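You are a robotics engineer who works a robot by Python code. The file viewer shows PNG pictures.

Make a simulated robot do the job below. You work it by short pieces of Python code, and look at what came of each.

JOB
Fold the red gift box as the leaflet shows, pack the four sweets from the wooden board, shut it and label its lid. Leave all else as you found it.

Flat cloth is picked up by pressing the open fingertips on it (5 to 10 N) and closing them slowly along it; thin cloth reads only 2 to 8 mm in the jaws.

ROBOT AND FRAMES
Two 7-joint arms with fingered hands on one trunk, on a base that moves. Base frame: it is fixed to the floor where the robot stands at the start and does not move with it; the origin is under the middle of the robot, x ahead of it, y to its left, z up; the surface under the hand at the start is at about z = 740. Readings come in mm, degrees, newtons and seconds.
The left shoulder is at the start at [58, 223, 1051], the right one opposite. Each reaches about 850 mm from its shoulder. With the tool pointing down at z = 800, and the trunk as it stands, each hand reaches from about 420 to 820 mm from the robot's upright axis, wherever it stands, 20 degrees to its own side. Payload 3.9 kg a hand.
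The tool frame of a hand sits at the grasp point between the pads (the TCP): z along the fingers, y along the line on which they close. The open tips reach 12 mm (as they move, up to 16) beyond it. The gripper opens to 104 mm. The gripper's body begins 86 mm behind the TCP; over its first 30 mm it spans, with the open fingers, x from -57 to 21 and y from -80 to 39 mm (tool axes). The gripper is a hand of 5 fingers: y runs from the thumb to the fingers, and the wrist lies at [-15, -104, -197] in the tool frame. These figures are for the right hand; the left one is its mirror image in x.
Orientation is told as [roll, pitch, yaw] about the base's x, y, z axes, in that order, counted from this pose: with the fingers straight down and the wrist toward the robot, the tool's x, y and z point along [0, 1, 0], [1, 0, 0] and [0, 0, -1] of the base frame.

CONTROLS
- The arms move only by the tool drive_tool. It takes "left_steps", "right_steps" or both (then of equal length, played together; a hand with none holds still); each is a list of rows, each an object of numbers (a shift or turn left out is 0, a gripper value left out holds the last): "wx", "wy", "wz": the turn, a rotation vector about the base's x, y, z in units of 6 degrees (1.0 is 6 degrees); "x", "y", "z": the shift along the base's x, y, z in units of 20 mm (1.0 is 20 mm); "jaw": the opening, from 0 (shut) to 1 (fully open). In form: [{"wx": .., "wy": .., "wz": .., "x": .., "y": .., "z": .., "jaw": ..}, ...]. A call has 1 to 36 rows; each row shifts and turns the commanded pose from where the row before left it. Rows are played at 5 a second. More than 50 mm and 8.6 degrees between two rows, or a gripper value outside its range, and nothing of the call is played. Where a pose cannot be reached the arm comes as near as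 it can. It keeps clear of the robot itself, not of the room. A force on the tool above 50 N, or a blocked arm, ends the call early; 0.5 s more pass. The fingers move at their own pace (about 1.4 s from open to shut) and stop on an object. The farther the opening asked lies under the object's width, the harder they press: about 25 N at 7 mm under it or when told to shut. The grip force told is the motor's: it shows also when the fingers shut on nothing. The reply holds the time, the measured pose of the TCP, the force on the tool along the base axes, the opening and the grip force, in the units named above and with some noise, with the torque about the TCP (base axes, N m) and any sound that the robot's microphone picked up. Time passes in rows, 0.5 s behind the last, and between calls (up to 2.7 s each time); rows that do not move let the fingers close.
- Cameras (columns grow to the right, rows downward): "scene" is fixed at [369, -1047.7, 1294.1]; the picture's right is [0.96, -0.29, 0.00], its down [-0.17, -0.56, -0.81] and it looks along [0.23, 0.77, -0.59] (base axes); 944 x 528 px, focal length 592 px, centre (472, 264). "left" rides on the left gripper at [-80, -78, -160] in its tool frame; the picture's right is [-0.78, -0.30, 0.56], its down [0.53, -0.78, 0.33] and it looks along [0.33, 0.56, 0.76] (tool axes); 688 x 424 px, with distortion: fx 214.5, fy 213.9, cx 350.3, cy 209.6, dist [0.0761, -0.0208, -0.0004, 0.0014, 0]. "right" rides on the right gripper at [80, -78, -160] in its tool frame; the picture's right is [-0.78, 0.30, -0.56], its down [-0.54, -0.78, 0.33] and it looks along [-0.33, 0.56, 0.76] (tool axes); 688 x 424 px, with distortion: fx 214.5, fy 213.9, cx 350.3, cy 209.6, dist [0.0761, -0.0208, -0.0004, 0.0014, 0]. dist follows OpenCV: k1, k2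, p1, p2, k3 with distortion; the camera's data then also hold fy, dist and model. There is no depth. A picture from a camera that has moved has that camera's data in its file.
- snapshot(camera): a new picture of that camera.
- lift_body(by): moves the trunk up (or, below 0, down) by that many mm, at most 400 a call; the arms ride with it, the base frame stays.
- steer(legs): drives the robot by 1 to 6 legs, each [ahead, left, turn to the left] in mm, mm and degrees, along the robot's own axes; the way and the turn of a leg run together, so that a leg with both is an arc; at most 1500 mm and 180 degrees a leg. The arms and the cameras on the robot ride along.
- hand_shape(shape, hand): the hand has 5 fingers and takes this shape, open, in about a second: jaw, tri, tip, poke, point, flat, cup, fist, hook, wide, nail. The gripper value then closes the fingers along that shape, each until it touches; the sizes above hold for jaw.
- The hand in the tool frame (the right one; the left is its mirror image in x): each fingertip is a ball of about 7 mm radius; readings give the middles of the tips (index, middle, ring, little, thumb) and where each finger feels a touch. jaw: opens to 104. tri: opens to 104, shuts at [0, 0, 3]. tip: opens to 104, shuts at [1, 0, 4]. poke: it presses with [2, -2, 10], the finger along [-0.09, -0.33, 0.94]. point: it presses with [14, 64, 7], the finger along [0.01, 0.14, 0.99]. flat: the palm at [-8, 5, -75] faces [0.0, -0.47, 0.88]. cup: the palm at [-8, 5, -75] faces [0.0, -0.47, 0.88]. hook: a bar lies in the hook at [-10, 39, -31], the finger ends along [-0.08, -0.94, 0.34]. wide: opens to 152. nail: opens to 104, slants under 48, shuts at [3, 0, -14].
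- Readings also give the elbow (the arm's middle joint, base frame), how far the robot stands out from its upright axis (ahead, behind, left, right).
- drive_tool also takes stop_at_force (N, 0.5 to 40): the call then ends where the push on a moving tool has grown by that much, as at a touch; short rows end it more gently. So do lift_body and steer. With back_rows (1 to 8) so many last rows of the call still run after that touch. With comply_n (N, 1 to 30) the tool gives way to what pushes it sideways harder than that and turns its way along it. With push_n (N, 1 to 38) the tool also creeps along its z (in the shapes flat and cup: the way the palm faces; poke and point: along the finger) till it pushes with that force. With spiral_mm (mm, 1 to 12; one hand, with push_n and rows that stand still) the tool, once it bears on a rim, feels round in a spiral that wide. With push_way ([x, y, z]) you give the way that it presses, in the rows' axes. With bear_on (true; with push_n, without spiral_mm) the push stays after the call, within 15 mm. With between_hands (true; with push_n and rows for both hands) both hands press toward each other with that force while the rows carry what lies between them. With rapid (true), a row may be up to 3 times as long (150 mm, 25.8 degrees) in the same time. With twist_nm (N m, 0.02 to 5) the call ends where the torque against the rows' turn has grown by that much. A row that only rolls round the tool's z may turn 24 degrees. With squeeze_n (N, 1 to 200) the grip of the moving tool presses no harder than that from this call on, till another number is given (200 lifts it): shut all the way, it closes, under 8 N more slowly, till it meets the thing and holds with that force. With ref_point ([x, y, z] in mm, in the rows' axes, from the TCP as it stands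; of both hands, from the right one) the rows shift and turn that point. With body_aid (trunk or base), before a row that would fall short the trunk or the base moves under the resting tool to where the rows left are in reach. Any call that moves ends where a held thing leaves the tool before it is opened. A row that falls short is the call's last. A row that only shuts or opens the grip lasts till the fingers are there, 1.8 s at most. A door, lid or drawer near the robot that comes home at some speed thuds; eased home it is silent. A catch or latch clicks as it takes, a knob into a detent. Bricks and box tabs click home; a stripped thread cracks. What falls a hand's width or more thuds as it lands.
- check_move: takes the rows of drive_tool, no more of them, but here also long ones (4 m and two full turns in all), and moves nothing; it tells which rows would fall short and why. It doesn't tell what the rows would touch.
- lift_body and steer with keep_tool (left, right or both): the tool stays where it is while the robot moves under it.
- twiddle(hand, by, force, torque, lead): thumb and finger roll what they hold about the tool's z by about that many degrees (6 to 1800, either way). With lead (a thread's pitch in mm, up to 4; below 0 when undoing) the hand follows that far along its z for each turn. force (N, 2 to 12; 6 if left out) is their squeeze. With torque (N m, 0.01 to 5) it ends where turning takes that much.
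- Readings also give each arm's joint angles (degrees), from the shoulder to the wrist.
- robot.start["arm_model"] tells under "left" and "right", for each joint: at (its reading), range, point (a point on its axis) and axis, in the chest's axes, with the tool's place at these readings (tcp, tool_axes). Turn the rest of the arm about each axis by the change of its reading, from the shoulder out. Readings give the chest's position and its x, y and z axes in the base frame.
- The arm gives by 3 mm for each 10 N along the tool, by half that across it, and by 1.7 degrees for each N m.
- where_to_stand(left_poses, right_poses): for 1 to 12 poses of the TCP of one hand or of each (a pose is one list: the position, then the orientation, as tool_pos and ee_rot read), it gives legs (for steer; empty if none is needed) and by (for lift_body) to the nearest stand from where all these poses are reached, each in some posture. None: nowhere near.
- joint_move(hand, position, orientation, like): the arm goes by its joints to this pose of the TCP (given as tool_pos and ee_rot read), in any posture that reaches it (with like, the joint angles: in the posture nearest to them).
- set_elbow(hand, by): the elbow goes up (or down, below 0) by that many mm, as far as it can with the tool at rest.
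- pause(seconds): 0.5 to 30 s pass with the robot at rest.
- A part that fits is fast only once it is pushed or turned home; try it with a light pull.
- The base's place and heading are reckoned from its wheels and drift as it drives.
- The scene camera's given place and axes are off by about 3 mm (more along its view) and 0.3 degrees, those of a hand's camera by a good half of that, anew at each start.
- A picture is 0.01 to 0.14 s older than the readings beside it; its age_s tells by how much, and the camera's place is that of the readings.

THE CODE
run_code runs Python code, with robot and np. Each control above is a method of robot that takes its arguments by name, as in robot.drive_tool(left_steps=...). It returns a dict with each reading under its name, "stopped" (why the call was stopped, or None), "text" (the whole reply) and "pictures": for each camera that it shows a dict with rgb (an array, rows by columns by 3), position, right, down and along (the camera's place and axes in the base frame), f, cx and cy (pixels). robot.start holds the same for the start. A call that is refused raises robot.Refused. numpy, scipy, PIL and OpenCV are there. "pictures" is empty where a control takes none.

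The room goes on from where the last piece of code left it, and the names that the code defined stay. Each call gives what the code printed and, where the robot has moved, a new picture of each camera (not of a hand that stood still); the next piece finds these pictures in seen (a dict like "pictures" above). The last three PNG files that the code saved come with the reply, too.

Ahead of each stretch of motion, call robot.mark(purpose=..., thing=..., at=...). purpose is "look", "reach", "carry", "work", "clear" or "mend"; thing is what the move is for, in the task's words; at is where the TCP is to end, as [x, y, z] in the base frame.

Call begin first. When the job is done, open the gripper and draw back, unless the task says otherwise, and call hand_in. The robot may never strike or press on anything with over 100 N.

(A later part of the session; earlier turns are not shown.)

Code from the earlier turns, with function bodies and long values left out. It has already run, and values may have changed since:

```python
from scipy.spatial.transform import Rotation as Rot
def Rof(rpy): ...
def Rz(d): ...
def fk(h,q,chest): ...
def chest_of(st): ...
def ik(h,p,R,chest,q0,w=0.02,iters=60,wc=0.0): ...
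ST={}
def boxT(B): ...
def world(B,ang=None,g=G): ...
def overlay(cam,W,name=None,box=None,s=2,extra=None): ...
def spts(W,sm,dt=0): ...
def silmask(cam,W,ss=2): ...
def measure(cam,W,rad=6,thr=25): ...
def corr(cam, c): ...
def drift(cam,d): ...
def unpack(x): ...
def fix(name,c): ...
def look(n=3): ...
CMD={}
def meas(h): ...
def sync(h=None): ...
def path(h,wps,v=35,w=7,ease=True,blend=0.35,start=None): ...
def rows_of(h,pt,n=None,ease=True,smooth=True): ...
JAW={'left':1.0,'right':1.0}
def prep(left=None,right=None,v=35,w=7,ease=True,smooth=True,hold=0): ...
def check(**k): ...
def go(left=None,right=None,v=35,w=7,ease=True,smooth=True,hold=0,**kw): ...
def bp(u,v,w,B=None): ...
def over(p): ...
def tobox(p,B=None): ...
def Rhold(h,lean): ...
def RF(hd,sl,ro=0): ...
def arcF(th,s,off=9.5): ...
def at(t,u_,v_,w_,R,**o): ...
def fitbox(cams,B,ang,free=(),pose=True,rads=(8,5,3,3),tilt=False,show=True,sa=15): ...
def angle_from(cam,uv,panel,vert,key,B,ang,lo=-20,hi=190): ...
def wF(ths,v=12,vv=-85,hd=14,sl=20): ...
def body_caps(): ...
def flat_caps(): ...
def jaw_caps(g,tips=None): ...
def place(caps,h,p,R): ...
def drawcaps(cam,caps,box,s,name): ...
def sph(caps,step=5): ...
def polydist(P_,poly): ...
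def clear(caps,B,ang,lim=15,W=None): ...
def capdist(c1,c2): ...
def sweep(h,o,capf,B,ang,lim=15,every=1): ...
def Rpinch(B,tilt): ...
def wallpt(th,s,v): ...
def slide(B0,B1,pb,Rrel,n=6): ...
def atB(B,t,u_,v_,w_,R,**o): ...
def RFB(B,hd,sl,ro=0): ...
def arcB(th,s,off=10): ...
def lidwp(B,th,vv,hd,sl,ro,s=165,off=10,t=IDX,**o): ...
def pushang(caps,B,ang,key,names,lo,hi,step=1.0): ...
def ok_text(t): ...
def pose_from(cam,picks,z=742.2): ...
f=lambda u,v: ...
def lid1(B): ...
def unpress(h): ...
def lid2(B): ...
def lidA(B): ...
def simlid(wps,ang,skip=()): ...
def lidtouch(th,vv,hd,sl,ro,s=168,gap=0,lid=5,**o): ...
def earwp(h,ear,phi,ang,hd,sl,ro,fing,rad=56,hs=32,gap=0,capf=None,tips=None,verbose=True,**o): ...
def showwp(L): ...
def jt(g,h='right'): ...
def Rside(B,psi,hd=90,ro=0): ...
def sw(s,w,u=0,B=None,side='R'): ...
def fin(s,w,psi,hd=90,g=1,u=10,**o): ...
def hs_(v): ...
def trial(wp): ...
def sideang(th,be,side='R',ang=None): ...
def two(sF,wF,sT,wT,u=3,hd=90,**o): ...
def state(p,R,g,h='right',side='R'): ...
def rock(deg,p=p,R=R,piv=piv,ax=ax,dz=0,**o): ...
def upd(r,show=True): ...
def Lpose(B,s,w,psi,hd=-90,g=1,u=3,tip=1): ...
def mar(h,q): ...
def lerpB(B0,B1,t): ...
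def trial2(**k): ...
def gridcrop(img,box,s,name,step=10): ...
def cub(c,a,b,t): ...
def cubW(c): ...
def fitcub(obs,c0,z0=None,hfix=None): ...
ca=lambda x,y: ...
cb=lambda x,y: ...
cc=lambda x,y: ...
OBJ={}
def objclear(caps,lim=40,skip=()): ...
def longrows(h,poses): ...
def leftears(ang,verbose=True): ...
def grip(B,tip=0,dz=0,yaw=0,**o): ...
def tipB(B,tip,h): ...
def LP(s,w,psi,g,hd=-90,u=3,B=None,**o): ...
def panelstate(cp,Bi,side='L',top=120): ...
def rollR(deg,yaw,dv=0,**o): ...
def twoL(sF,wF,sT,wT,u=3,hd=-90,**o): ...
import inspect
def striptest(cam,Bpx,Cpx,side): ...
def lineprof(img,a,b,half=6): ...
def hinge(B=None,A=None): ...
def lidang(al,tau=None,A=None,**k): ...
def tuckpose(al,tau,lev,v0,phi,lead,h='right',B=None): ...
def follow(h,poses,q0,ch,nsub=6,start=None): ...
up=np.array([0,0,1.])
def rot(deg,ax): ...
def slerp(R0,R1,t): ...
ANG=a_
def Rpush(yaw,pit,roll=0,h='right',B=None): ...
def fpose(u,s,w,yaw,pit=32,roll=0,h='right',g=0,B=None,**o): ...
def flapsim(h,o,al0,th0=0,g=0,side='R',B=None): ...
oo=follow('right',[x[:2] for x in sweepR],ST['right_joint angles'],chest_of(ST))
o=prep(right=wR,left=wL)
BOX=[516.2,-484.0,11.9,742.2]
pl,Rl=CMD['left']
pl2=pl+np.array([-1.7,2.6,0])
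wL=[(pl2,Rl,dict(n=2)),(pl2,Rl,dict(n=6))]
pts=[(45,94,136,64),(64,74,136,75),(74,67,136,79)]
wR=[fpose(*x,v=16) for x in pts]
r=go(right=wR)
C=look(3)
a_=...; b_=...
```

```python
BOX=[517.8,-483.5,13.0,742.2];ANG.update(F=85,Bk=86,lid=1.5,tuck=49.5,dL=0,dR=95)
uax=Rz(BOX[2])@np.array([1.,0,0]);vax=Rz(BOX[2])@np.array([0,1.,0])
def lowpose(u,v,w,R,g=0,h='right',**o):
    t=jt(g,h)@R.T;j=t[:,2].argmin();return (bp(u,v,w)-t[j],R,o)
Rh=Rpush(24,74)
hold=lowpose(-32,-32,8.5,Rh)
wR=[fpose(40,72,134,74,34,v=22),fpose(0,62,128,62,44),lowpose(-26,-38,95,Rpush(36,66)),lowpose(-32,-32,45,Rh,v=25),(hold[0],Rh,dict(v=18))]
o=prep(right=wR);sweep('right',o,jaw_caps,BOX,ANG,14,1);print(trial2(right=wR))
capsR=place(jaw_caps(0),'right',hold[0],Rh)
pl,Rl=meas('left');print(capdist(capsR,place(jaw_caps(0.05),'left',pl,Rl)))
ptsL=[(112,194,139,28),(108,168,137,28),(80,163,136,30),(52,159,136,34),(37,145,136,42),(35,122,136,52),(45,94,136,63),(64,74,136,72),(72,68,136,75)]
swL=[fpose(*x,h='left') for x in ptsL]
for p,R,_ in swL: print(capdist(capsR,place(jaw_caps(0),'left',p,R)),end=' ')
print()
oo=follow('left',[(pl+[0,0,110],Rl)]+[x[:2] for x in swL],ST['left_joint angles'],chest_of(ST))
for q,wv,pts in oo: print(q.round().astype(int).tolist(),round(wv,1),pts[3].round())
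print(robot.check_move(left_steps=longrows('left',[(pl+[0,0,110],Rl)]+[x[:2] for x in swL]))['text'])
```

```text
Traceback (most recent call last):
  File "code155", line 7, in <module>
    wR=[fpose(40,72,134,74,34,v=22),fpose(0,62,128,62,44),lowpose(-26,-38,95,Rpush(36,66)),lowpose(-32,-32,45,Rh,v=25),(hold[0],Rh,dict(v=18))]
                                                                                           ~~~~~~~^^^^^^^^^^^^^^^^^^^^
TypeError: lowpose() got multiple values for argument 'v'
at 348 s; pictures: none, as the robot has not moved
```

```python
def lowpose(u_,v_,w_,R,g=0,h='right',**o):
    t=jt(g,h)@R.T;j=t[:,2].argmin();return (bp(u_,v_,w_)-t[j],R,o)
wR=[fpose(40,72,134,74,34,v=22),fpose(0,62,128,62,44),lowpose(-26,-38,95,Rpush(36,66)),lowpose(-32,-32,45,Rh,v=25),(hold[0],Rh,dict(v=18))]
o=prep(right=wR);sweep('right',o,jaw_caps,BOX,ANG,14,1);print(trial2(right=wR))
capsR=place(jaw_caps(0),'right',hold[0],Rh)
pl,Rl=meas('left');print(capdist(capsR,place(jaw_caps(0.05),'left',pl,Rl)))
ptsL=[(112,194,139,28),(108,168,137,28),(80,163,136,30),(52,159,136,34),(37,145,136,42),(35,122,136,52),(45,94,136,63),(64,74,136,72),(72,68,136,75)]
swL=[fpose(*x,h='left') for x in ptsL]
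for p,R,_ in swL: print(capdist(capsR,place(jaw_caps(0),'left',p,R)),end=' ')
print()
oo=follow('left',[(pl+[0,0,110],Rl)]+[x[:2] for x in swL],ST['left_joint angles'],chest_of(ST))
for q,wv,pts in oo: print(q.round().astype(int).tolist(),round(wv,1),pts[3].round())
print(robot.check_move(left_steps=longrows('left',[(pl+[0,0,110],Rl)]+[x[:2] for x in swL]))['text'])
```

```text
0 [65, -76, 132] {'lid': (3, 'M'), 'dR': (-11, 'Rp')}
1 [52, -77, 131] {'dR': (-11, 'Rp')}
2 [35, -78, 130] {'dR': (-11, 'Rp')}
3 [17, -76, 128] {'dR': (-10, 'Rp')}
4 [2, -71, 126] {'dR': (-6, 'L')}
5 [-6, -65, 122] {'dR': (-4, 'L')}
6 [-10, -58, 117] {'dR': (2, 'Lp')}
7 [-14, -50, 112] {'dR': (8, 'Lp')}
8 [-18, -43, 107] {'dR': (13, 'Lp')}
9 [-21, -36, 99] {'dR': (14, 'palm')}
10 [-25, -31, 82] {}
11 [-28, -28, 60] {}
12 [-29, -26, 40] {}
13 [-29, -26, 24] {'floor': (9, 'T'), 'oR': (14, 'heel'), 'sR': (11, 'heel'), 'iR': (11, 'heel'), 'table': (12, 'T')}
14 [-29, -26, 14] {'floor': (-1, 'T'), 'eFR': (7, 'heel'), 'oR': (5, 'heel'), 'sR': (2, 'heel'), 'iR': (2, 'heel'), 'table': (2, 'T')}
14 rows: every row is in reach
(54, 'Mp', 'Mp')
(223, 'Mp', 'I') (200, 'Mp', 'I') (182, 'Mp', 'I') (169, 'Mp', 'I') (153, 'Mp', 'I') (134, 'Mp', 'I') (114, 'Mp', 'T') (98, 'Mp', 'Tb') (91, 'Mp', 'Tb') 
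[74, 47, -54, 99, 98, -74, -31] 0.0 [259. -60. 958.]
[32, 44, -10, 88, 128, -43, -75] 0.0 [151. -64. 837.]
[31, 35, -5, 90, 115, -46, -68] 0.0 [159. -99. 809.]
[25, 33, 0, 99, 107, -44, -62] 0.0 [ 132. -110.  790.]
[17, 32, 3, 109, 99, -39, -55] 0.0 [ 100. -115.  778.]
[12, 30, 1, 118, 78, -29, -39] 0.0 [  75. -124.  768.]
[11, 15, 1, 124, 47, -33, -24] 0.0 [  68. -203.  735.]
[11, -1, -3, 126, 20, -34, -17] 0.0 [  70. -296.  724.]
[13, -8, -8, 122, -6, -31, -3] 0.0 [  81. -338.  729.]
[15, -5, -13, 119, -22, -32, 14] 0.0 [  93. -320.  729.]
every row is in reach
left fingertips at the last pose, as now bent (base frame): [[573.0, -399.0, 879.0], [574.0, -385.0, 879.0], [572.0, -368.0, 882.0], [563.0, -352.0, 888.0], [563.0, -395.0, 864.0]]
at 348 s; pictures: scene
```

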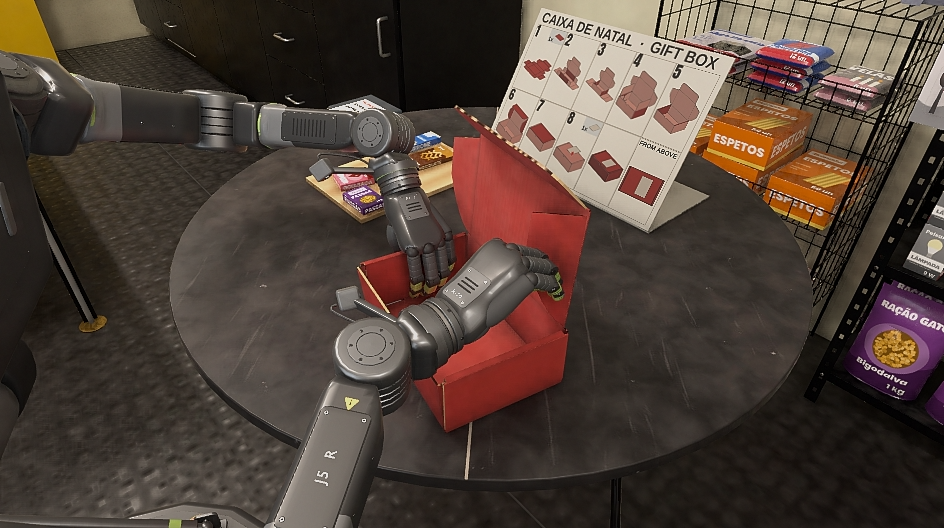

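```python
def armcaps(pts): return [('upper',pts[1],pts[3],55),('fore',pts[3],pts[5],47)]
def armclear(pts,lim=80):
    c=armcaps(pts);o=objclear(c,lim);o.update({k:v for k,v in clear(c,BOX,ANG,lim).items() if k in('table','lid','tuck','F','sL','sR')});return o
for pit in(40,46,52):
    swL=[fpose(*x,pit,h='left') for x in ptsL]
    oo=follow('left',[(pl+[0,0,110],Rl)]+[x[:2] for x in swL],ST['left_joint angles'],chest_of(ST))
    print(pit)
    for q,wv,pts in oo[1::2]: print('  ',q.round().astype(int).tolist(),round(wv,1),pts[3].round(),armclear(pts))
sv=CMD['left'];swL=[fpose(a,b,c-5,d,46,h='left',v=16) for a,b,c,d in ptsL];CMD['left']=swL[0][:2]
o=prep(left=swL[1:]);CMD['left']=sv;flapsim('left',o,92.5,side='L')
```

```text
40
   [37, 50, -18, 90, 124, -40, -66] 0.0 [157. -39. 870.] {'table': (74, 'upper')}
   [29, 44, -10, 101, 105, -38, -52] 0.0 [139. -61. 833.] {'table': (38, 'upper')}
   [17, 43, -8, 121, 63, -28, -13] 0.0 [ 93. -67. 813.] {'table': (29, 'upper')}
   [17, 8, -9, 128, 9, -46, 3] 0.0 [ 100. -243.  731.] {'table': (-36, 'fore')}
   [22, 3, -19, 121, -21, -49, 21] 0.0 [ 129. -279.  735.] {'F': (70, 'fore'), 'sL': (73, 'fore'), 'table': (-51, 'upper')}
46
   [42, 54, -25, 91, 119, -39, -58] 0.0 [164. -26. 894.] {}
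   [35, 52, -19, 102, 103, -35, -43] 0.0 [148. -35. 870.] {'table': (75, 'upper')}
   [23, 51, -15, 122, 56, -30, 1] 0.0 [110. -37. 850.] {'table': (59, 'upper')}
   [23, 19, -16, 129, 6, -55, 18] 0.0 [ 133. -186.  753.] {'table': (-43, 'upper')}
   [28, 9, -23, 122, -17, -61, 27] 0.0 [ 162. -245.  749.] {'table': (-47, 'upper')}
52
   [48, 57, -31, 92, 113, -41, -49] 0.0 [173. -19. 915.] {}
   [42, 57, -28, 103, 99, -35, -35] 0.0 [159. -19. 902.] {}
   [32, 57, -24, 122, 53, -33, 12] 0.0 [129. -15. 889.] {}
   [33, 30, -26, 128, 8, -63, 32] 0.0 [ 171. -130.  794.] {'table': (-2, 'upper')}
   [37, 18, -31, 122, -11, -72, 36] 0.0 [ 203. -197.  780.] {'table': (-15, 'upper')}
1 al 92 th 0 Ip 7.8 {}
2 al 91 th 0 Ip 0.5 {}
3 al 88 th 7 Ip 0.0 {}
4 al 84 th 13 Ip 0.0 {}
5 al 79 th 19 Ip 0.3 {}
6 al 76 th 32 I 0.3 {}
7 al 79 th 51 I 0.1 {}
8 al 82 th 70 I 0.1 {}
9 al 92 th 90 Ip 0.4 {}
10 al 96 th 106 I 0.0 {}
11 al 100 th 122 I 0.2 {}
12 al 103 th 138 I 0.4 {}
13 al 106 th 151 I 0.1 {}
14 al 106 th 161 I 0.3 {}
at 348 s; pictures: none, as the robot has not moved
```

```python
def top(x,y,z,yaw): return [float(x),float(y),float(z),0.,0.,float(yaw)]
def along(o,d): return o[0]+d*np.cos(np.radians(o[2])),o[1]+d*np.sin(np.radians(o[2]))
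PP={'choc':top(*along(OBJ['chocolate'],-8),759,19.5-90),'torr':top(*along(OBJ['torrone'],22),759,23.8-90),'pas':top(*OBJ['passas'][:2],759,22.3),'goi':top(*OBJ['goiabada'][:2],759,10.5),'box':top(*bp(5,0,12),13),'boxhi':top(*bp(-30,0,130),13)}
pl,Rl=meas('left')
for k,v in PP.items():
    r_=robot.where_to_stand(left_poses=[v]);print(k,r_['text'][:200].replace('\n',' | '))
print(robot.where_to_stand(left_poses=list(PP.values()))['text'])
PP2=dict(PP);PP2['choc']=PP['choc'][:5]+[109.5];PP2['torr']=PP['torr'][:5]+[113.8]
print(robot.where_to_stand(left_poses=list(PP2.values()))['text'])
ch=chest_of(ST);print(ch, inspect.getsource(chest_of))
for k,v in list(PP.items())+[('choc2',PP2['choc']),('torr2',PP2['torr'])]:
    R=Rof(v[3:]);wr=np.array(v[:3])+R@np.array([15,-104,-197.]);print(k,round(np.linalg.norm(wr-fk('left',ST['left_joint angles'],ch)[2][1])))
```

```text
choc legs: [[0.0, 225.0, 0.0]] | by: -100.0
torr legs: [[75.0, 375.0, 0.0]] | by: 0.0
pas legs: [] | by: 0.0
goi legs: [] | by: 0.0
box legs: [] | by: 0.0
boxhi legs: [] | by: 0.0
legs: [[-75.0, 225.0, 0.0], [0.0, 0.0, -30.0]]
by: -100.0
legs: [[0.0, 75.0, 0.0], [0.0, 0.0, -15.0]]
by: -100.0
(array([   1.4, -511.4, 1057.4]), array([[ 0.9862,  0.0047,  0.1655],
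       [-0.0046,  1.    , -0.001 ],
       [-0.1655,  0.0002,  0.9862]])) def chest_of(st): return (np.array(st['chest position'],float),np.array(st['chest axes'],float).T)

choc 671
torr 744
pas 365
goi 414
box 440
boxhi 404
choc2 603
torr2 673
at 348 s; pictures: scene
```

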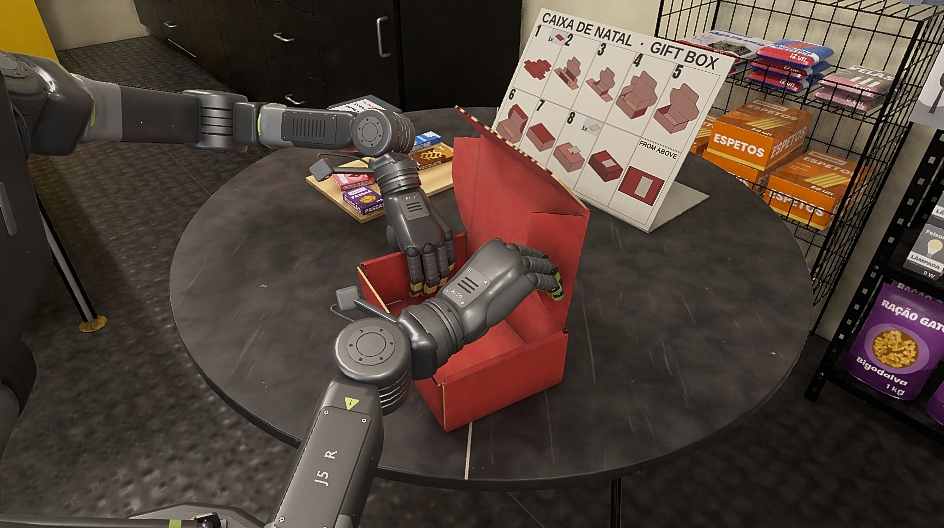

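```python
for pit,roll,ys in[(58,0,(28,75)),(64,0,(28,75)),(52,0,(35,66)),(58,0,(35,66)),(45,25,(20,60)),(45,-25,(20,60)),(55,25,(20,60))]:
    swL=[fpose(a,b,c-10,ys[0]+(d-28)/47*(ys[1]-ys[0]),pit,roll,h='left') for a,b,c,d in ptsL]
    oo=follow('left',[(pl+[0,0,110],Rl)]+[x[:2] for x in swL],ST['left_joint angles'],chest_of(ST))
    print(pit,roll,ys,'x axis',(Rz(-BOX[2])@swL[0][1][:,0]).round(2))
    for q,wv,pts in oo[1::4]: print('  ',q.round().astype(int).tolist(),round(wv,1),pts[3].round(),armclear(pts))
```

```text
58 0 (28, 75) x axis [0.88 0.47 0.  ]
   [53, 58, -36, 91, 107, -43, -43] 0.0 [182. -17. 928.] {}
   [41, 60, -33, 121, 54, -36, 16] 0.0 [145.  -8. 913.] {}
   [46, 25, -39, 120, -3, -79, 45] 0.0 [ 233. -159.  817.] {'table': (22, 'upper')}
64 0 (28, 75) x axis [0.88 0.47 0.  ]
   [59, 57, -41, 91, 102, -48, -36] 0.0 [195. -19. 941.] {}
   [50, 61, -40, 120, 57, -43, 17] 0.0 [164.  -6. 933.] {}
   [58, 32, -50, 118, 9, -83, 54] 0.0 [ 264. -129.  870.] {'table': (74, 'upper')}
52 0 (35, 66) x axis [0.82 0.57 0.  ]
   [46, 60, -35, 98, 105, -30, -38] 0.0 [158.  -8. 923.] {}
   [32, 58, -26, 123, 45, -32, 19] 0.0 [127. -14. 889.] {}
   [37, 25, -30, 121, 1, -63, 34] 0.0 [ 194. -157.  792.] {'table': (-4, 'upper')}
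58 0 (35, 66) x axis [0.82 0.57 0.  ]
   [53, 61, -39, 98, 98, -35, -29] 0.0 [170.  -7. 938.] {}
   [42, 61, -35, 122, 48, -37, 23] 0.0 [146.  -5. 919.] {}
   [48, 33, -40, 120, 9, -69, 43] 0.0 [ 228. -122.  838.] {'table': (42, 'upper')}
45 25 (20, 60) x axis [ 0.75  0.59 -0.3 ]
   [40, 58, -29, 95, 114, -29, -34] 0.0 [151. -15. 903.] {}
   [21, 50, -16, 122, 43, -30, 30] 0.0 [103. -39. 845.] {'table': (56, 'upper')}
   [27, 11, -23, 122, -16, -60, 46] 0.0 [ 154. -232.  748.] {'F': (76, 'fore'), 'sL': (78, 'fore'), 'table': (-48, 'upper')}
45 -25 (20, 60) x axis [0.95 0.03 0.3 ]
   [55, 44, -25, 68, 125, -74, -91] 0.0 [228. -66. 896.] {}
   [31, 39, -6, 104, 99, -58, -66] 0.0 [153. -84. 818.] {'table': (23, 'upper')}
   [31, 22, -14, 116, 38, -49, -22] 0.0 [ 169. -171.  772.] {'table': (-23, 'upper')}
55 25 (20, 60) x axis [ 0.73  0.64 -0.24]
   [51, 61, -39, 97, 100, -33, -17] 0.0 [166.  -6. 935.] {}
   [37, 60, -32, 123, 41, -37, 42] 0.0 [138.  -8. 907.] {}
   [44, 26, -39, 121, -5, -77, 61] 0.0 [ 222. -155.  812.] {'table': (16, 'upper')}
at 348 s; pictures: none, as the robot has not moved
```

```python
ptsL2=[(112,196,122,26,52),(106,166,120,26,52),(76,160,118,29,54),(46,156,116,34,56),(26,143,114,42,58),(22,122,114,52,60),(30,98,114,62,60),(48,78,114,70,59),(60,70,114,73,58)]
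swL=[fpose(*x,h='left',v=16) for x in ptsL2]
sv=CMD['left'];CMD['left']=swL[0][:2];o=prep(left=swL[1:]);CMD['left']=sv
flapsim('left',o,92.5,side='L')
oo=follow('left',[(pl+[0,0,110],Rl)]+[x[:2] for x in swL],ST['left_joint angles'],chest_of(ST))
for q,wv,pts in oo[1::2]: print('  ',q.round().astype(int).tolist(),round(wv,1),pts[3].round(),armclear(pts))
Rh=Rpush(22,79);hold=lowpose(-33,-30,8.5,Rh);capsR=place(jaw_caps(0),'right',hold[0],Rh)
print(clear(capsR,BOX,ANG,20),[capdist(capsR,place(jaw_caps(0),'left',p,R))[0] for p,R,_ in swL],capdist(capsR,place(jaw_caps(0.05),'left',pl,Rl)))
```

```text
1 al 92 th 0 Ip 8.4 {}
2 al 91 th 0 Ip 0.4 {}
3 al 86 th 6 Ip 0.5 {}
4 al 82 th 13 Ip 0.8 {}
5 al 79 th 24 I 0.1 {}
6 al 82 th 44 I 0.9 {}
7 al 80 th 58 Ip 0.0 {}
8 al 88 th 78 Ip 0.3 {}
9 al 97 th 92 Ip 0.1 {}
10 al 98 th 105 Ip 0.2 {}
11 al 100 th 118 Ip 0.1 {}
12 al 109 th 127 Mp 0.3 {}
13 al 109 th 142 Mp 0.0 {}
14 al 114 th 147 Mp 0.3 {}
   [47, 55, -30, 89, 116, -43, -55] 0.0 [174. -24. 906.] {}
   [41, 55, -28, 102, 98, -37, -35] 0.0 [160. -24. 895.] {}
   [34, 57, -26, 123, 52, -39, 13] 0.0 [135. -17. 889.] {}
   [37, 36, -31, 129, 14, -69, 36] 0.0 [ 182. -105.  817.] {'table': (22, 'upper')}
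   [41, 25, -36, 122, -3, -76, 42] 0.0 [ 213. -163.  801.] {'table': (5, 'upper')}
{'floor': (-1, 'T'), 'F': (20, 'Tb'), 'eFR': (17, 'heel'), 'oR': (16, 'heel'), 'sR': (11, 'heel'), 'iR': (11, 'heel'), 'table': (2, 'T')} [215, 188, 168, 153, 135, 116, 98, 89, 88] (47, 'Mp', 'Mp')
at 348 s; pictures: none, as the robot has not moved
```

```python
ch0=chest_of(ST)
def chs(dx,dy,dz=0): return (ch0[0]+np.array([dx,dy,dz]),ch0[1])
def ride(h,p,R,q,dx,dy,dz=0,n=10):
    for t in np.linspace(0,1,n+1)[1:]: q,ep,er,pts=ik(h,p,R,chs(dx*t,dy*t,dz*t),q)
    return q,ep+er,pts
def P6(v): return np.array(v[:3]),Rof(v[3:])
swL=[fpose(*x,38,h='left') for x in ptsL]
for dy in(180,230,280):
    print('dy',dy);ch=chs(0,dy)
    q,e,pts=ride('left',pl,Rl,ST['left_joint angles'],0,dy);print(' after shift',q.round(),pts[3].round(),armclear(pts))
    oo=follow('left',[(pl+[0,0,110],Rl)]+[x[:2] for x in swL],q,ch)
    for q,wv,pts in oo[1::4]: print('  ',q.round().astype(int).tolist(),round(wv,1),pts[3].round(),armclear(pts))
    seq=['boxhi','choc','boxhi','box','boxhi','torr','boxhi','pas','goi','box']
    oo=follow('left',[P6(PP[k]) for k in seq],q,ch,start=swL[-1][:2],nsub=12)
    for k,(q,wv,pts) in zip(seq,oo): print('  ',k,q.round().astype(int).tolist(),round(wv,1),pts[3].round(),armclear(pts,50))
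    o1=follow('right',[x[:2] for x in wR[:-1]]+[hold[:2]],ST['right_joint angles'],ch0);q,e,pts=ride('right',hold[0],Rh,o1[-1][0],0,dy);print(' right',q.round(),round(e,1),pts[3].round(),armclear(pts))
```

```text
dy 180
 after shift [ 68.  23. -65.  90.  76. -61. -19.] [310.   1. 897.] {}
   [48, 41, -43, 101, 87, -16, -30] 0.0 [214.  97. 861.] {'table': (66, 'upper')}
   [25, 14, -26, 121, 19, -38, 4] 0.0 [143. -38. 747.] {'table': (-49, 'upper')}
   [39, -3, -52, 102, -47, -66, 55] 0.0 [ 215. -138.  775.] {'F': (65, 'fore'), 'sL': (68, 'fore'), 'table': (-21, 'upper')}
   boxhi [83, -16, -68, 76, 27, -111, 83] 0.2 [ 339. -216.  970.] {}
   choc [77, 50, -65, 56, 109, -75, -73] 0.1 [253. 131. 972.] {}
   boxhi [99, -12, -86, 76, 52, -100, 97] 0.1 [ 356. -198. 1050.] {}
   box [92, -13, -100, 67, 49, -85, 99] 0.1 [ 352. -200. 1006.] {}
   boxhi [107, -12, -95, 76, 63, -93, 102] 0.0 [ 353. -198. 1093.] {}
   torr [87, 35, -62, 7, 104, -86, -98] 2.8 [311.  72. 998.] {}
   boxhi [98, -12, -85, 76, 50, -101, 96] 0.1 [ 356. -198. 1044.] {}
   pas [98, 55, -108, 125, 40, -81, 103] 0.1 [ 245.  150. 1039.] {}
   goi [86, 75, -94, 125, 40, -64, 75] 0.0 [ 142.  204. 1025.] {}
   box [88, -12, -94, 67, 43, -87, 97] 0.0 [ 349. -198.  987.] {}
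 right [  99.   53. -111.   90.  -40.   42.  104.] 0.0 [ 249. -805. 1042.] {'F': (68, 'fore'), 'sR': (65, 'fore')}
dy 230
 after shift [ 70.  15. -67.  85.  73. -60. -16.] [323.  10. 898.] {}
   [51, 35, -47, 101, 63, -16, -9] 0.0 [235. 119. 853.] {'table': (58, 'upper')}
   [27, 8, -32, 118, 9, -39, 8] 0.0 [155. -25. 745.] {'table': (-51, 'upper')}
   [47, -6, -61, 94, -47, -72, 63] 0.0 [ 247. -109.  801.] {'F': (65, 'fore'), 'sL': (68, 'fore'), 'table': (6, 'upper')}
   boxhi [99, -20, -86, 65, 51, -98, 96] 10.4 [ 339. -189. 1085.] {}
   choc [83, 50, -79, 63, 115, -66, -67] 0.0 [258. 182. 991.] {}
   boxhi [106, -20, -95, 65, 62, -92, 99] 10.2 [ 341. -189. 1051.] {}
   box [88, -20, -95, 56, 45, -84, 96] 13.8 [ 327. -189.  960.] {}
   boxhi [106, -20, -95, 65, 62, -92, 99] 12.8 [ 341. -189. 1051.] {}
   torr [86, 45, -79, 36, 120, -75, -82] 0.0 [283. 158. 996.] {}
   boxhi [99, -20, -86, 65, 51, -98, 96] 10.4 [ 339. -189. 1085.] {}
   pas [100, 45, -110, 124, 43, -85, 110] 0.1 [ 287.  160. 1046.] {}
   goi [88, 67, -97, 127, 38, -71, 83] 0.0 [ 184.  237. 1020.] {}
   box [81, -20, -85, 56, 33, -89, 90] 13.5 [ 335. -189.  990.] {}
 right [  97.   58. -108.   86.  -38.   49.   99.] 0.0 [ 228. -770. 1036.] {'F': (68, 'fore'), 'sR': (65, 'fore')}
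dy 280
 after shift [ 71.   8. -69.  79.  70. -59. -14.] [332.  16. 902.] {}
   [52, 28, -49, 100, 46, -18, 4] 0.0 [251. 131. 841.] {'board': (79, 'fore'), 'table': (45, 'upper')}
   [30, 3, -38, 113, -1, -39, 16] 0.0 [171.  -4. 750.] {'table': (-46, 'upper')}
   [56, -11, -69, 84, -44, -77, 71] 0.0 [274. -88. 836.] {'F': (65, 'fore'), 'sL': (68, 'fore'), 'table': (40, 'upper')}
   boxhi [105, -20, -93, 63, 60, -89, 102] 55.7 [ 341. -139. 1042.] {}
   choc [84, 48, -81, 69, 112, -62, -59] 2.9 [268. 223. 991.] {}
   boxhi [106, -20, -94, 62, 62, -89, 103] 60.0 [ 341. -139. 1046.] {}
   box [90, -20, -99, 57, 48, -79, 100] 63.1 [ 328. -139.  964.] {}
   boxhi [104, -20, -92, 64, 58, -89, 101] 63.1 [ 341. -139. 1037.] {}
   torr [85, 46, -79, 49, 117, -69, -72] 0.1 [276. 215. 993.] {}
   boxhi [105, -20, -93, 63, 60, -89, 102] 55.5 [ 341. -139. 1041.] {}
   pas [102, 35, -112, 121, 46, -87, 117] 28.3 [ 322.  163. 1055.] {}
   goi [91, 58, -101, 128, 37, -77, 91] 0.0 [ 229.  260. 1019.] {}
   box [82, -20, -86, 55, 34, -86, 94] 62.6 [ 335. -139.  990.] {}
 right [  95.   61. -106.   81.  -37.   56.   93.] 0.0 [ 212. -731. 1033.] {'F': (68, 'fore'), 'sR': (65, 'fore')}
at 348 s; pictures: none, as the robot has not moved
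```

```python
for yaw0,yaw1,pit,roll in[(25,35,15,80),(20,40,25,70),(15,45,30,60)]:
    swL=[fpose(a,b,c+14,yaw0+(d-28)/47*(yaw1-yaw0),pit,roll,h='left',g=1,v=16) for a,b,c,d in ptsL]
    print(yaw0,yaw1,pit,roll,'y',(Rz(-BOX[2])@swL[0][1][:,1]).round(2),'rot',round(np.degrees(Rot.from_matrix(swL[0][1]@Rl.T).magnitude())))
    oo=follow('left',[(pl+[0,0,110],Rl)]+[x[:2] for x in swL],ST['left_joint angles'],ch0)
    for (q,wv,pts),x in zip(oo[1::2],swL[::2]): print('  ',q.round().astype(int).tolist(),round(wv,1),pts[3].round(),armclear(pts),capdist(capsR,place(jaw_caps(1),'left',x[0],x[1])),{k:v for k,v in clear(place(jaw_caps(1),'left',x[0],x[1]),BOX,ANG,10).items() if k!='dL'})
```

```text
25 35 15 80 y [0.91 0.38 0.17] rot 118
   [12, 30, -2, 123, 28, -35, 80] 0.1 [  72. -122.  769.] {'table': (3, 'fore')} (146, 'Mp', 'T') {}
   [9, 23, -3, 128, 19, -39, 80] 0.0 [  57. -162.  748.] {'table': (-6, 'fore')} (116, 'Ip', 'T') {}
   [3, 15, -6, 136, 8, -43, 80] 0.0 [  24. -207.  733.] {'table': (4, 'fore')} (99, 'palm', 'T') {}
   [7, 4, -16, 132, -11, -46, 85] 0.0 [  48. -270.  723.] {'table': (-9, 'fore')} (42, 'palm', 'T') {}
   [15, 5, -22, 125, -22, -48, 96] 0.0 [  90. -268.  727.] {'F': (73, 'fore'), 'sL': (78, 'fore'), 'table': (-31, 'fore')} (15, 'palm', 'T') {'lid': (4, 'M')}
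20 40 25 70 y [0.93 0.19 0.31] rot 102
   [14, 49, -9, 119, 37, -26, 75] 0.0 [ 80. -41. 837.] {'table': (59, 'upper')} (160, 'Mp', 'T') {}
   [11, 40, -8, 126, 27, -34, 76] 0.0 [ 69. -77. 800.] {'table': (32, 'upper')} (131, 'Ip', 'T') {}
   [5, 28, -8, 136, 12, -44, 77] 0.0 [  40. -136.  759.] {'table': (14, 'fore')} (111, 'Ip', 'T') {}
   [10, 9, -19, 133, -13, -52, 78] 0.0 [  66. -243.  727.] {'table': (-16, 'fore')} (46, 'Ip', 'T') {}
   [18, 6, -26, 125, -25, -56, 88] 0.0 [ 106. -260.  731.] {'table': (-37, 'fore')} (10, 'palm', 'T') {'lid': (4, 'M')}
15 45 30 60 y [ 0.9  -0.02  0.43] rot 89
   [55, 76, -66, 113, 120, 9, 3] 0.1 [117.  26. 988.] {} (180, 'Mp', 'T') {}
   [76, 76, -93, 121, 134, 22, -9] 0.1 [ 134.   25. 1010.] {} (148, 'Mp', 'T') {}
   [78, 73, -100, 133, 147, 44, -24] 0.1 [ 149.   20. 1005.] {} (124, 'Ip', 'T') {'oL': (9, 'T'), 'sL': (9, 'T')}
   [70, 52, -92, 133, 157, 75, -38] 0.1 [233. -44. 943.] {} (52, 'Ip', 'T') {}
   [47, 35, -62, 125, 153, 77, -60] 0.1 [ 217. -116.  834.] {'F': (79, 'fore'), 'table': (38, 'upper')} (14, 'Mp', 'T') {'lid': (3, 'M')}
at 348 s; pictures: none, as the robot has not moved
```

```python
wR=[fpose(36,70,134,74,34,v=22),fpose(-6,58,128,62,44),lowpose(-28,-36,95,Rpush(34,70)),lowpose(-33,-30,40,Rh,v=25),lowpose(-33,-30,14,Rh,v=18),lowpose(-33,-30,0.5,Rh,v=7)]
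o=prep(right=wR);sweep('right',o,jaw_caps,BOX,ANG,10,2);print(trial2(right=wR))
robot.mark(purpose='reach',thing='floor of the red gift box, to hold it down',at=[float(x) for x in hold[0]])
r=go(right=wR)
if not r['stopped']: CMD['right']=wR[-1][:2]
C=look(3)
b_,a_=fitbox([C['scene'],C['left'],C['right']],BOX,ANG,['Bk','lid','dR','dL','tuck','F'],sa=6,rads=(8,5,4,3))
overlay(C['left'],world(b_,a_),'c2.png',box=(0,0,400,300),s=3)
```

```text
0 [65, -76, 132] {'lid': (3, 'M'), 'dR': (-11, 'Rp')}
2 [33, -77, 130] {'dR': (-11, 'Rp')}
4 [-2, -68, 126] {'dR': (-4, 'L')}
6 [-14, -56, 118] {'dR': (6, 'Lp')}
8 [-20, -43, 109] {}
10 [-25, -31, 93] {}
12 [-30, -24, 48] {}
14 [-30, -23, 17] {'floor': (3, 'T'), 'table': (6, 'T')}
16 [-30, -23, 5] {'floor': (-9, 'T'), 'sR': (5, 'heel'), 'iR': (5, 'heel'), 'table': (-6, 'T')}
16 rows: every row is in reach
t 351.5 stopped: None
  left [486.6, -368.4, 753.5] [-2.3, -4.8, -75.9] F [3.8, -0.6, 25.4] M [0.01, 0.03, -0.26] gap 6.0 24.7 q [62, 46, -57, 95, 93, -63, -40]
  right [492.9, -512.9, 752.3] [0.0, -10.4, 80.9] F [-1.6, -0.7, 14.5] M [0.11, 0.01, 0.01] gap 0.0 25.0 q [118, 17, -144, 90, 24, 20, 72]
  > left_touch: [[-3.9, 6.0, 6.8], [12.6, 4.8, 4.2], [29.1, 5.0, -0.5], [42.8, 5.9, -12.1], [-0.9, -4.7, 2.3]]
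   right rows 16 off [-0.6  0.1  4.3] 0.6
fit [ 515.6 -483.7   12.8  742.2    0.     0. ] {'Bk': 84.1, 'lid': 1.4, 'dR': 90.3, 'dL': 2.0, 'tuck': 48.2, 'F': 87.8} n [223, 92, 132] res 0.36
c2.png box (0, 0, 400, 300) scale 3
at 351 s; pictures: scene, right, c2.png
```

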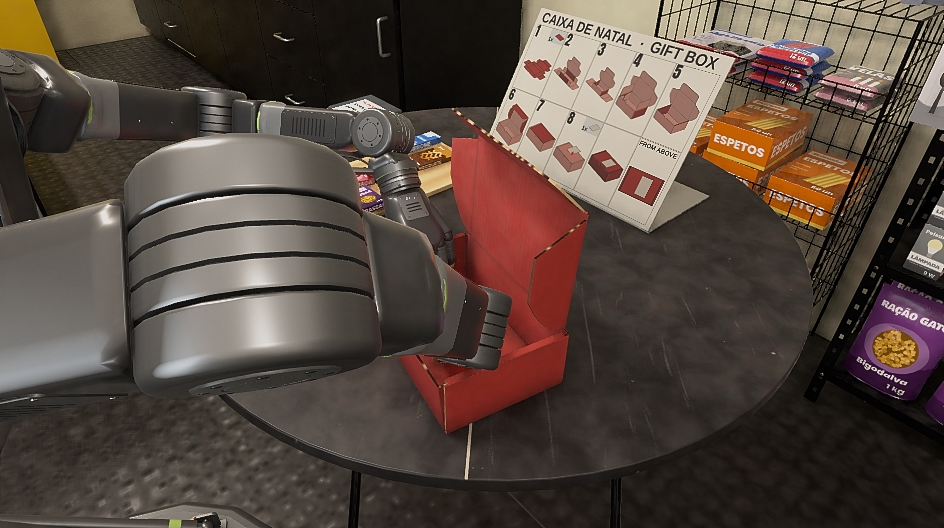

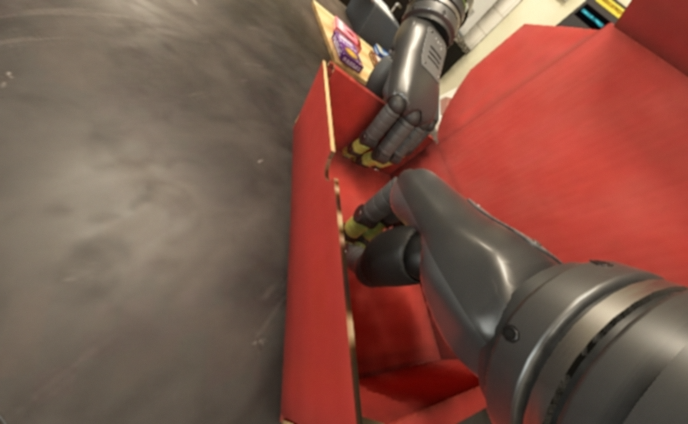

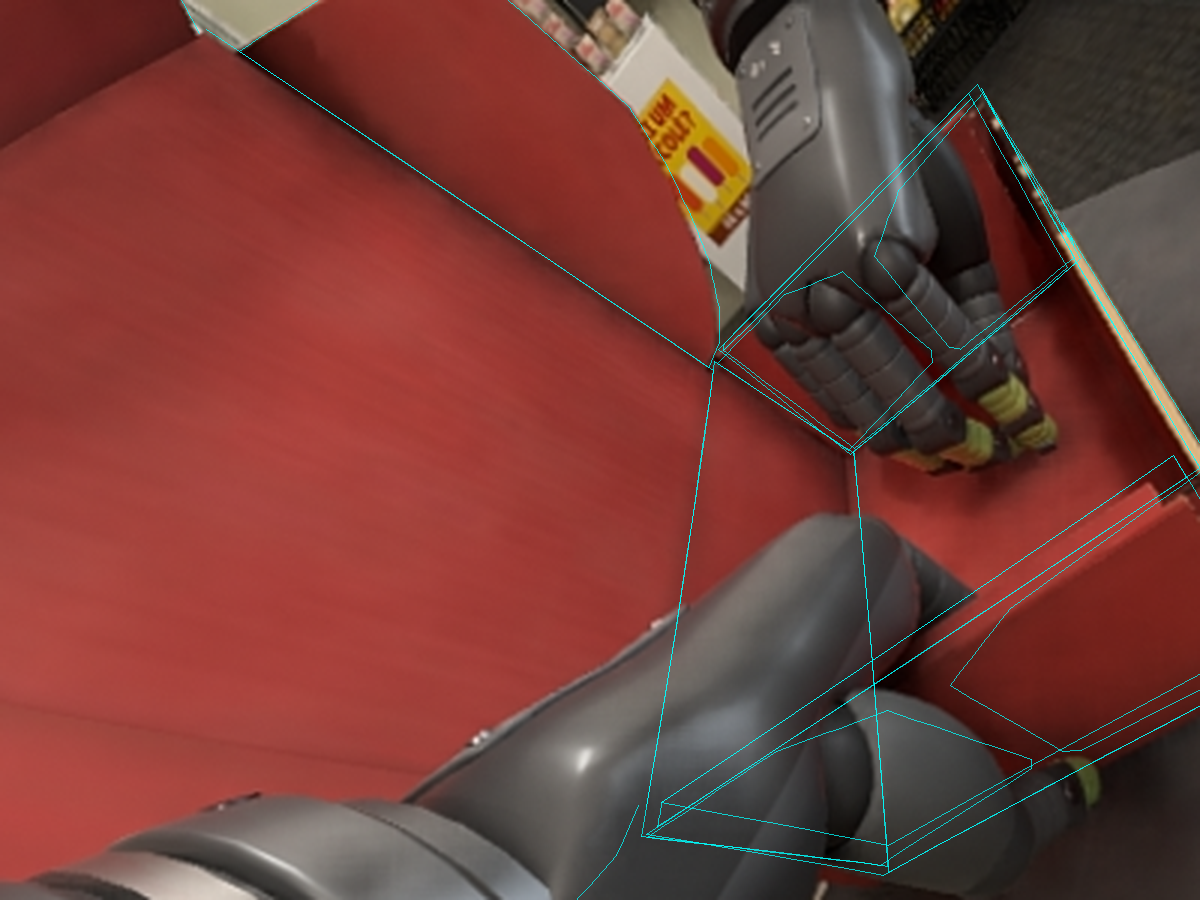

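```python
BOX=[516.5,-483.6,12.9,742.2];ANG.update(F=86,Bk=85.2,lid=0.8,tuck=49,dL=0,dR=90.5)
uax=Rz(BOX[2])@np.array([1.,0,0]);vax=Rz(BOX[2])@np.array([0,1.,0])
pl,Rl=meas('left')
s0=fpose(112,194,137,28,42,h='left')
wL0=[(pl+up*5,Rl,dict(n=3,jaw=0.22))]
wL1=[(pl+up*45,Rl,dict(v=25,jaw=0.22)),(pl+up*98+vax*6,slerp(Rl,s0[1],0.15),dict(jaw=0.2)),(fpose(30,196,132,h='left',yaw=20,pit=60)[0],slerp(Rl,s0[1],0.6),dict(jaw=0.05)),(fpose(85,206,137,28,44,h='left')[0],slerp(Rl,s0[1],0.92),dict(jaw=0.0)),(s0[0],s0[1],dict(jaw=0.0,v=20))]
o=prep(left=wL0+wL1);sweep('left',o,jaw_caps,BOX,ANG,12,1);print(trial2(left=wL0+wL1))
```

```text
0 [-6, 124, -4] {'floor': (-9, 'R'), 'eFL': (-1, 'palm'), 'eBL': (-10, 'Lp'), 'oL': (-12, 'palm'), 'sL': (-15, 'palm'), 'iL': (-15, 'palm'), 'table': (-9, 'T')}
1 [-5, 123, 0] {'floor': (-10, 'R'), 'eFL': (2, 'I'), 'eBL': (-10, 'Lp'), 'oL': (-10, 'Lp'), 'sL': (-11, 'palm'), 'iL': (-11, 'palm'), 'table': (-9, 'T')}
2 [-5, 122, 5] {'floor': (-7, 'M'), 'eFL': (3, 'I'), 'eBL': (-6, 'Lp'), 'oL': (-7, 'Lp'), 'sL': (-11, 'Lp'), 'iL': (-11, 'Lp'), 'table': (-5, 'T')}
3 [-4, 120, 12] {'floor': (0, 'M'), 'eFL': (6, 'T'), 'eBL': (1, 'Lp'), 'oL': (0, 'Lp'), 'sL': (-5, 'Lp'), 'iL': (-5, 'Lp'), 'table': (2, 'T')}
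4 [-4, 119, 26] {'eFL': (7, 'T'), 'eBL': (9, 'T'), 'oL': (5, 'T'), 'sL': (5, 'Lp'), 'iL': (5, 'Lp')}
5 [-3, 119, 48] {'eFL': (8, 'T'), 'eBL': (10, 'L'), 'oL': (5, 'T'), 'sL': (10, 'L'), 'iL': (5, 'L')}
6 [-3, 122, 77] {'eFL': (10, 'I'), 'eBL': (8, 'R'), 'oL': (7, 'T'), 'sL': (2, 'R'), 'iL': (2, 'R')}
7 [-1, 129, 103] {}
8 [7, 149, 115] {}
9 [18, 172, 122] {}
10 [29, 193, 128] {}
11 [46, 206, 132] {}
12 [66, 212, 134] {'dL': (7, 'Mp')}
13 [87, 213, 134] {}
14 [103, 208, 135] {'dL': (11, 'Ip')}
15 [114, 204, 134] {'dL': (12, 'Ip')}
15 rows: every row is in reach
at 351 s; pictures: scene
```

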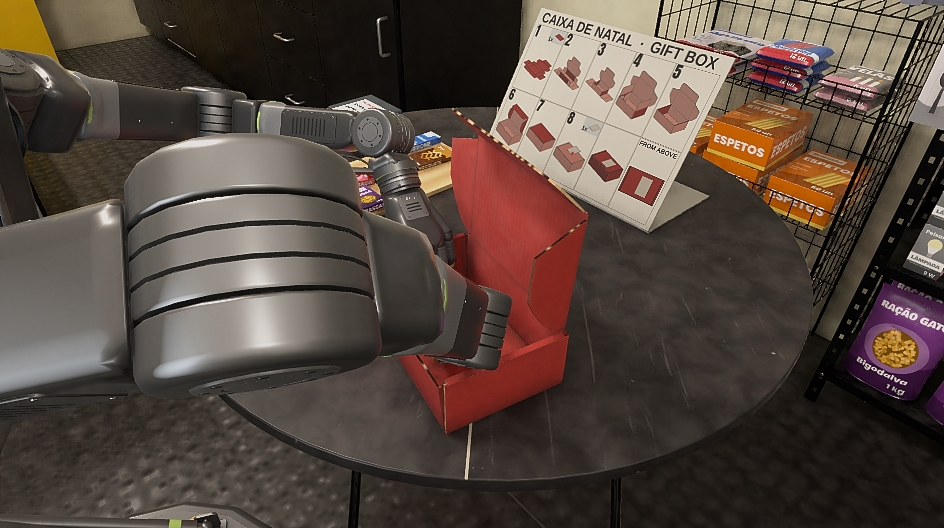

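```python
wL1=[(pl+up*45+vax*1,Rl,dict(v=25,jaw=0.22)),(pl+up*98+vax*2,slerp(Rl,s0[1],0.08),dict(jaw=0.22)),(fpose(30,198,134,h='left',yaw=20,pit=60)[0],slerp(Rl,s0[1],0.6),dict(jaw=0.05)),(fpose(85,208,137,28,44,h='left')[0],slerp(Rl,s0[1],0.92),dict(jaw=0.0)),(s0[0],s0[1],dict(jaw=0.0,v=20))]
robot.mark(purpose='reach',thing="left dust flap of the red gift box's lid",at=[float(x) for x in s0[0]])
r=go(left=wL0+wL1)
if r['stopped'] and 'left the tool' in str(r['stopped'])+r['text']:
    JAW['left']=ST['left_finger_gap']/104;print('resume');print(r['text'])
print(ST['left_elbow'])
C=look(3)
b_,a_=fitbox([C['scene'],C['left'],C['right']],BOX,ANG,['Bk','lid','dL'],sa=4,rads=(6,4,3))
```

```text
t 355.6 stopped: None
  left [584.4, -260.7, 874.7] [-0.1, -47.6, -49.0] F [0.7, -0.6, -0.6] M [-0.01, -0.01, -0.01] gap 0.0 24.4 q [40, 55, -26, 90, 128, -37, -67]
  right [493.3, -512.5, 752.3] [0.3, -10.3, 81.0] F [-3.3, -2.3, 16.4] M [0.04, 0.04, 0.01] gap 0.0 25.1 q [118, 17, -144, 91, 24, 20, 72]
   left rows 15 off [ 2.5 -0.9 -2.8] 0.4
[160.5, -24.6, 892.4]
fit [ 517.4 -482.7   12.7  742.2    0.     0. ] {'Bk': 84.8, 'lid': 0.6, 'dL': 0.8} n [242, 166, 185] res 0.62
at 357 s; pictures: scene, left
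```

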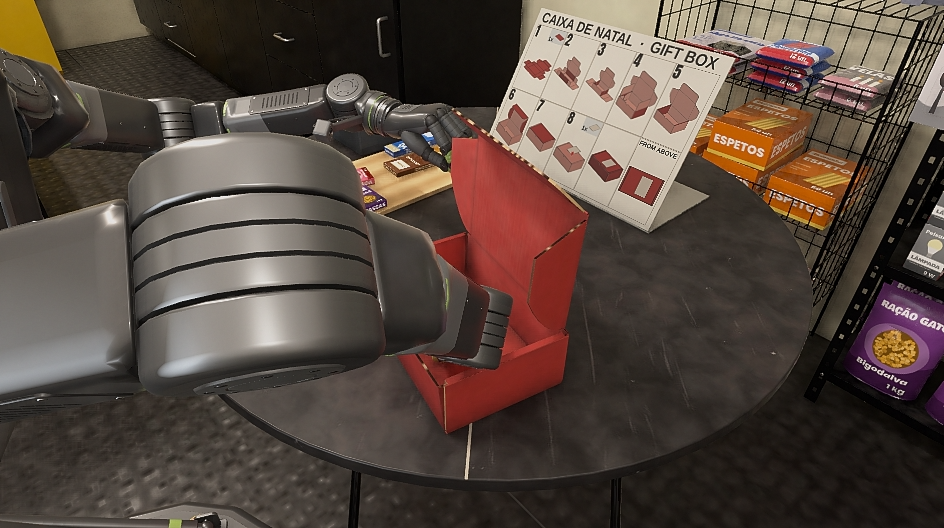

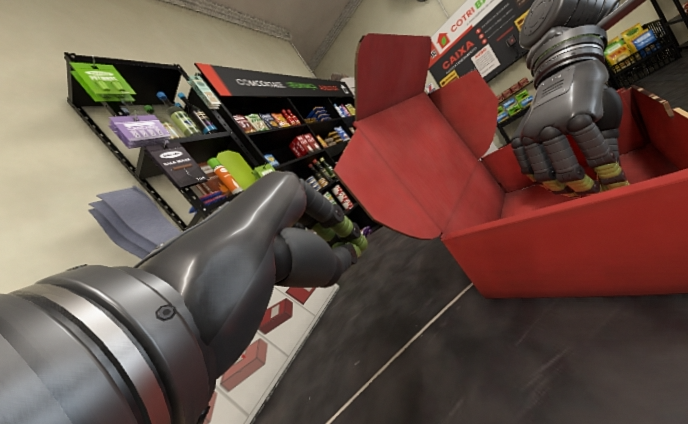

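```python
pts=[(108,168,137,28,42),(80,163,136,30,42),(50,159,135,34,43),(35,145,135,42,44),(33,122,135,52,44)]
wL=[fpose(*x,h='left',v=16) for x in pts]
oo=follow('left',[x[:2] for x in wL],ST['left_joint angles'],chest_of(ST))
for q,wv,pts_ in oo: print('  ',q.round().astype(int).tolist(),round(wv,1),pts_[3].round(),armclear(pts_))
print(trial2(left=wL))
robot.mark(purpose='work',thing="left dust flap of the red gift box's lid",at=[float(x) for x in wL[-1][0]])
r=go(left=wL);print(ST['left_elbow'])
```

```text
[38, 49, -20, 93, 115, -38, -58] 0.0 [165. -47. 865.] {'table': (69, 'upper')}
   [31, 49, -15, 102, 107, -35, -50] 0.0 [140. -44. 854.] {'table': (58, 'upper')}
   [25, 54, -15, 112, 95, -26, -35] 0.0 [113. -27. 864.] {'table': (73, 'upper')}
   [20, 49, -12, 122, 57, -28, -2] 0.0 [102. -43. 840.] {'table': (51, 'upper')}
   [19, 32, -10, 128, 30, -42, 9] 0.0 [ 106. -117.  777.] {'table': (-13, 'upper')}
10 rows: every row is in reach
t 362.3 stopped: None
  left [516.7, -346.6, 872.5] [-0.2, -45.9, -24.7] F [-0.9, 2.0, 0.6] M [-0.04, 0.0, 0.01] gap 0.0 24.9 q [93, 68, -108, 128, 154, 39, -72]
  right [494.0, -512.3, 752.5] [0.2, -10.2, 81.0] F [-2.1, -2.3, 16.4] M [0.06, 0.05, -0.03] gap 0.0 24.9 q [119, 17, -144, 91, 24, 20, 72]
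   left rows 10 off [-0.3  2.  -3.2] 0.3
[184.1, 2.8, 1029.2]
at 362 s; pictures: scene, left
```

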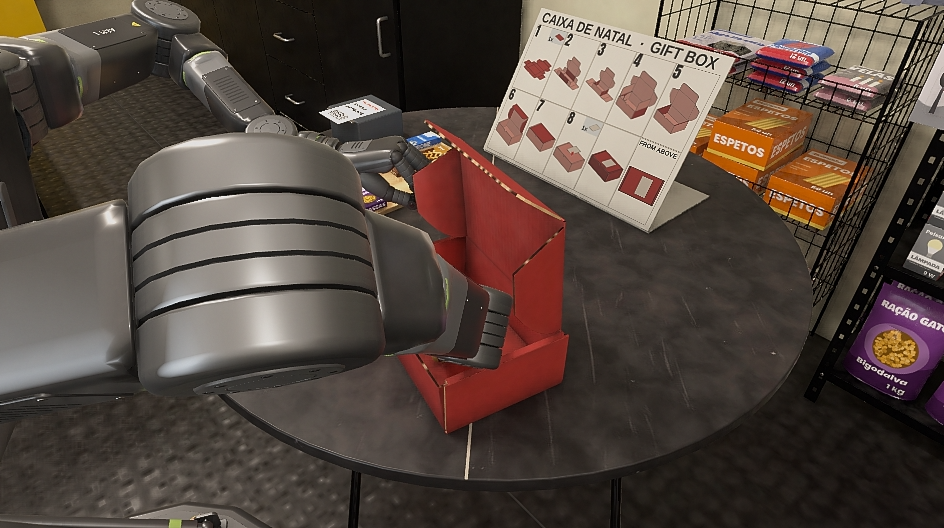

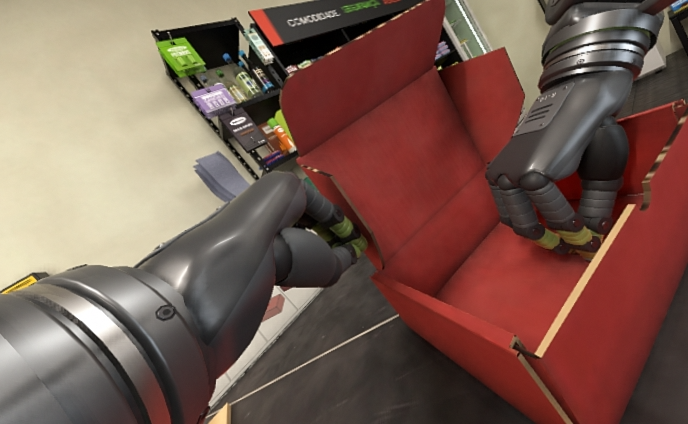

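```python
C=look(3)
b_,a_=fitbox([C['scene'],C['left'],C['right']],BOX,dict(ANG,lid=11,dL=82),['Bk','lid','dL'],sa=8,rads=(8,6,4,3))
pts=[(43,95,136,63,42),(62,75,136,73,40),(72,68,136,77,38)]
wL=[fpose(*x,h='left',v=16) for x in pts]
oo=follow('left',[x[:2] for x in wL],ST['left_joint angles'],chest_of(ST))
for q,wv,pts_ in oo: print('  ',q.round().astype(int).tolist(),round(wv,1),pts_[3].round(),armclear(pts_))
pr,Rr=meas('right');capsR=place(jaw_caps(0),'right',pr,Rr)
print([capdist(capsR,place(jaw_caps(0),'left',p,R)) for p,R,_ in wL],trial2(left=wL))
```

```text
fit [ 517.3 -480.2   12.5  742.2    0.     0. ] {'Bk': 87.1, 'lid': 8.2, 'dL': 89.9} n [253, 170, 151] res 0.67
   [90, 56, -105, 129, 159, 62, -76] 0.1 [ 238.  -27. 1012.] {}
   [78, 46, -91, 124, 159, 76, -85] 0.1 [266. -67. 958.] {'F': (79, 'fore')}
   [63, 40, -76, 121, 154, 76, -95] 0.1 [255. -90. 898.] {'F': (65, 'fore'), 'sL': (68, 'fore')}
[(109, 'palm', 'I'), (94, 'palm', 'Tb'), (84, 'palm', 'Tb')] 6 rows: every row is in reach
at 368 s; pictures: scene
```

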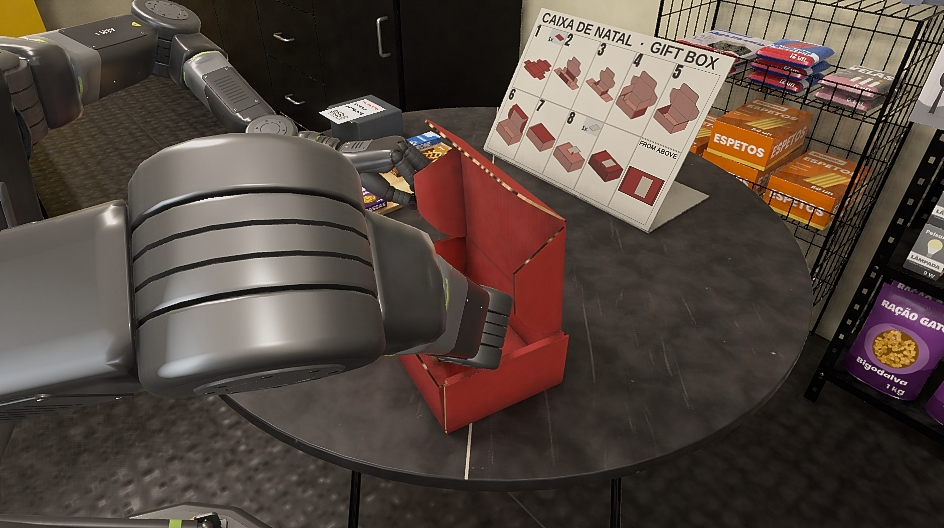

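```python
robot.mark(purpose='work',thing="left dust flap of the red gift box's lid",at=[float(x) for x in wL[-1][0]])
r=go(left=wL);print(ST['left_elbow'])
C=look(3)
b_,a_=fitbox([C['scene'],C['left'],C['right']],BOX,dict(ANG,lid=-3,dL=162),['Bk','lid','dL'],sa=8,rads=(8,6,4,3))
overlay(C['right'],world(b_,a_),'c2.png',box=(300,0,688,300),s=3)
```

```text
t 369.7 stopped: None
  left [563.6, -395.6, 875.0] [0.0, -51.8, -0.2] F [-0.9, 0.1, -1.1] M [-0.01, -0.04, 0.02] gap 0.0 25.0 q [87, 41, -104, 121, 160, 84, -76]
  right [494.2, -512.4, 752.4] [0.3, -10.3, 81.0] F [-1.8, -1.4, 15.2] M [0.06, 0.06, 0.0] gap 0.0 24.3 q [118, 17, -144, 91, 24, 20, 72]
   left rows 6 off [-0.5 -0.4 -0.9] 0.2
[296.9, -89.7, 990.4]
fit [ 517.6 -483.2   12.8  742.2    0.     0. ] {'Bk': 87.1, 'lid': -2.3, 'dL': 147.7} n [249, 53, 171] res 0.29
c2.png box (300, 0, 688, 300) scale 3
at 371 s; pictures: scene, left, c2.png
```

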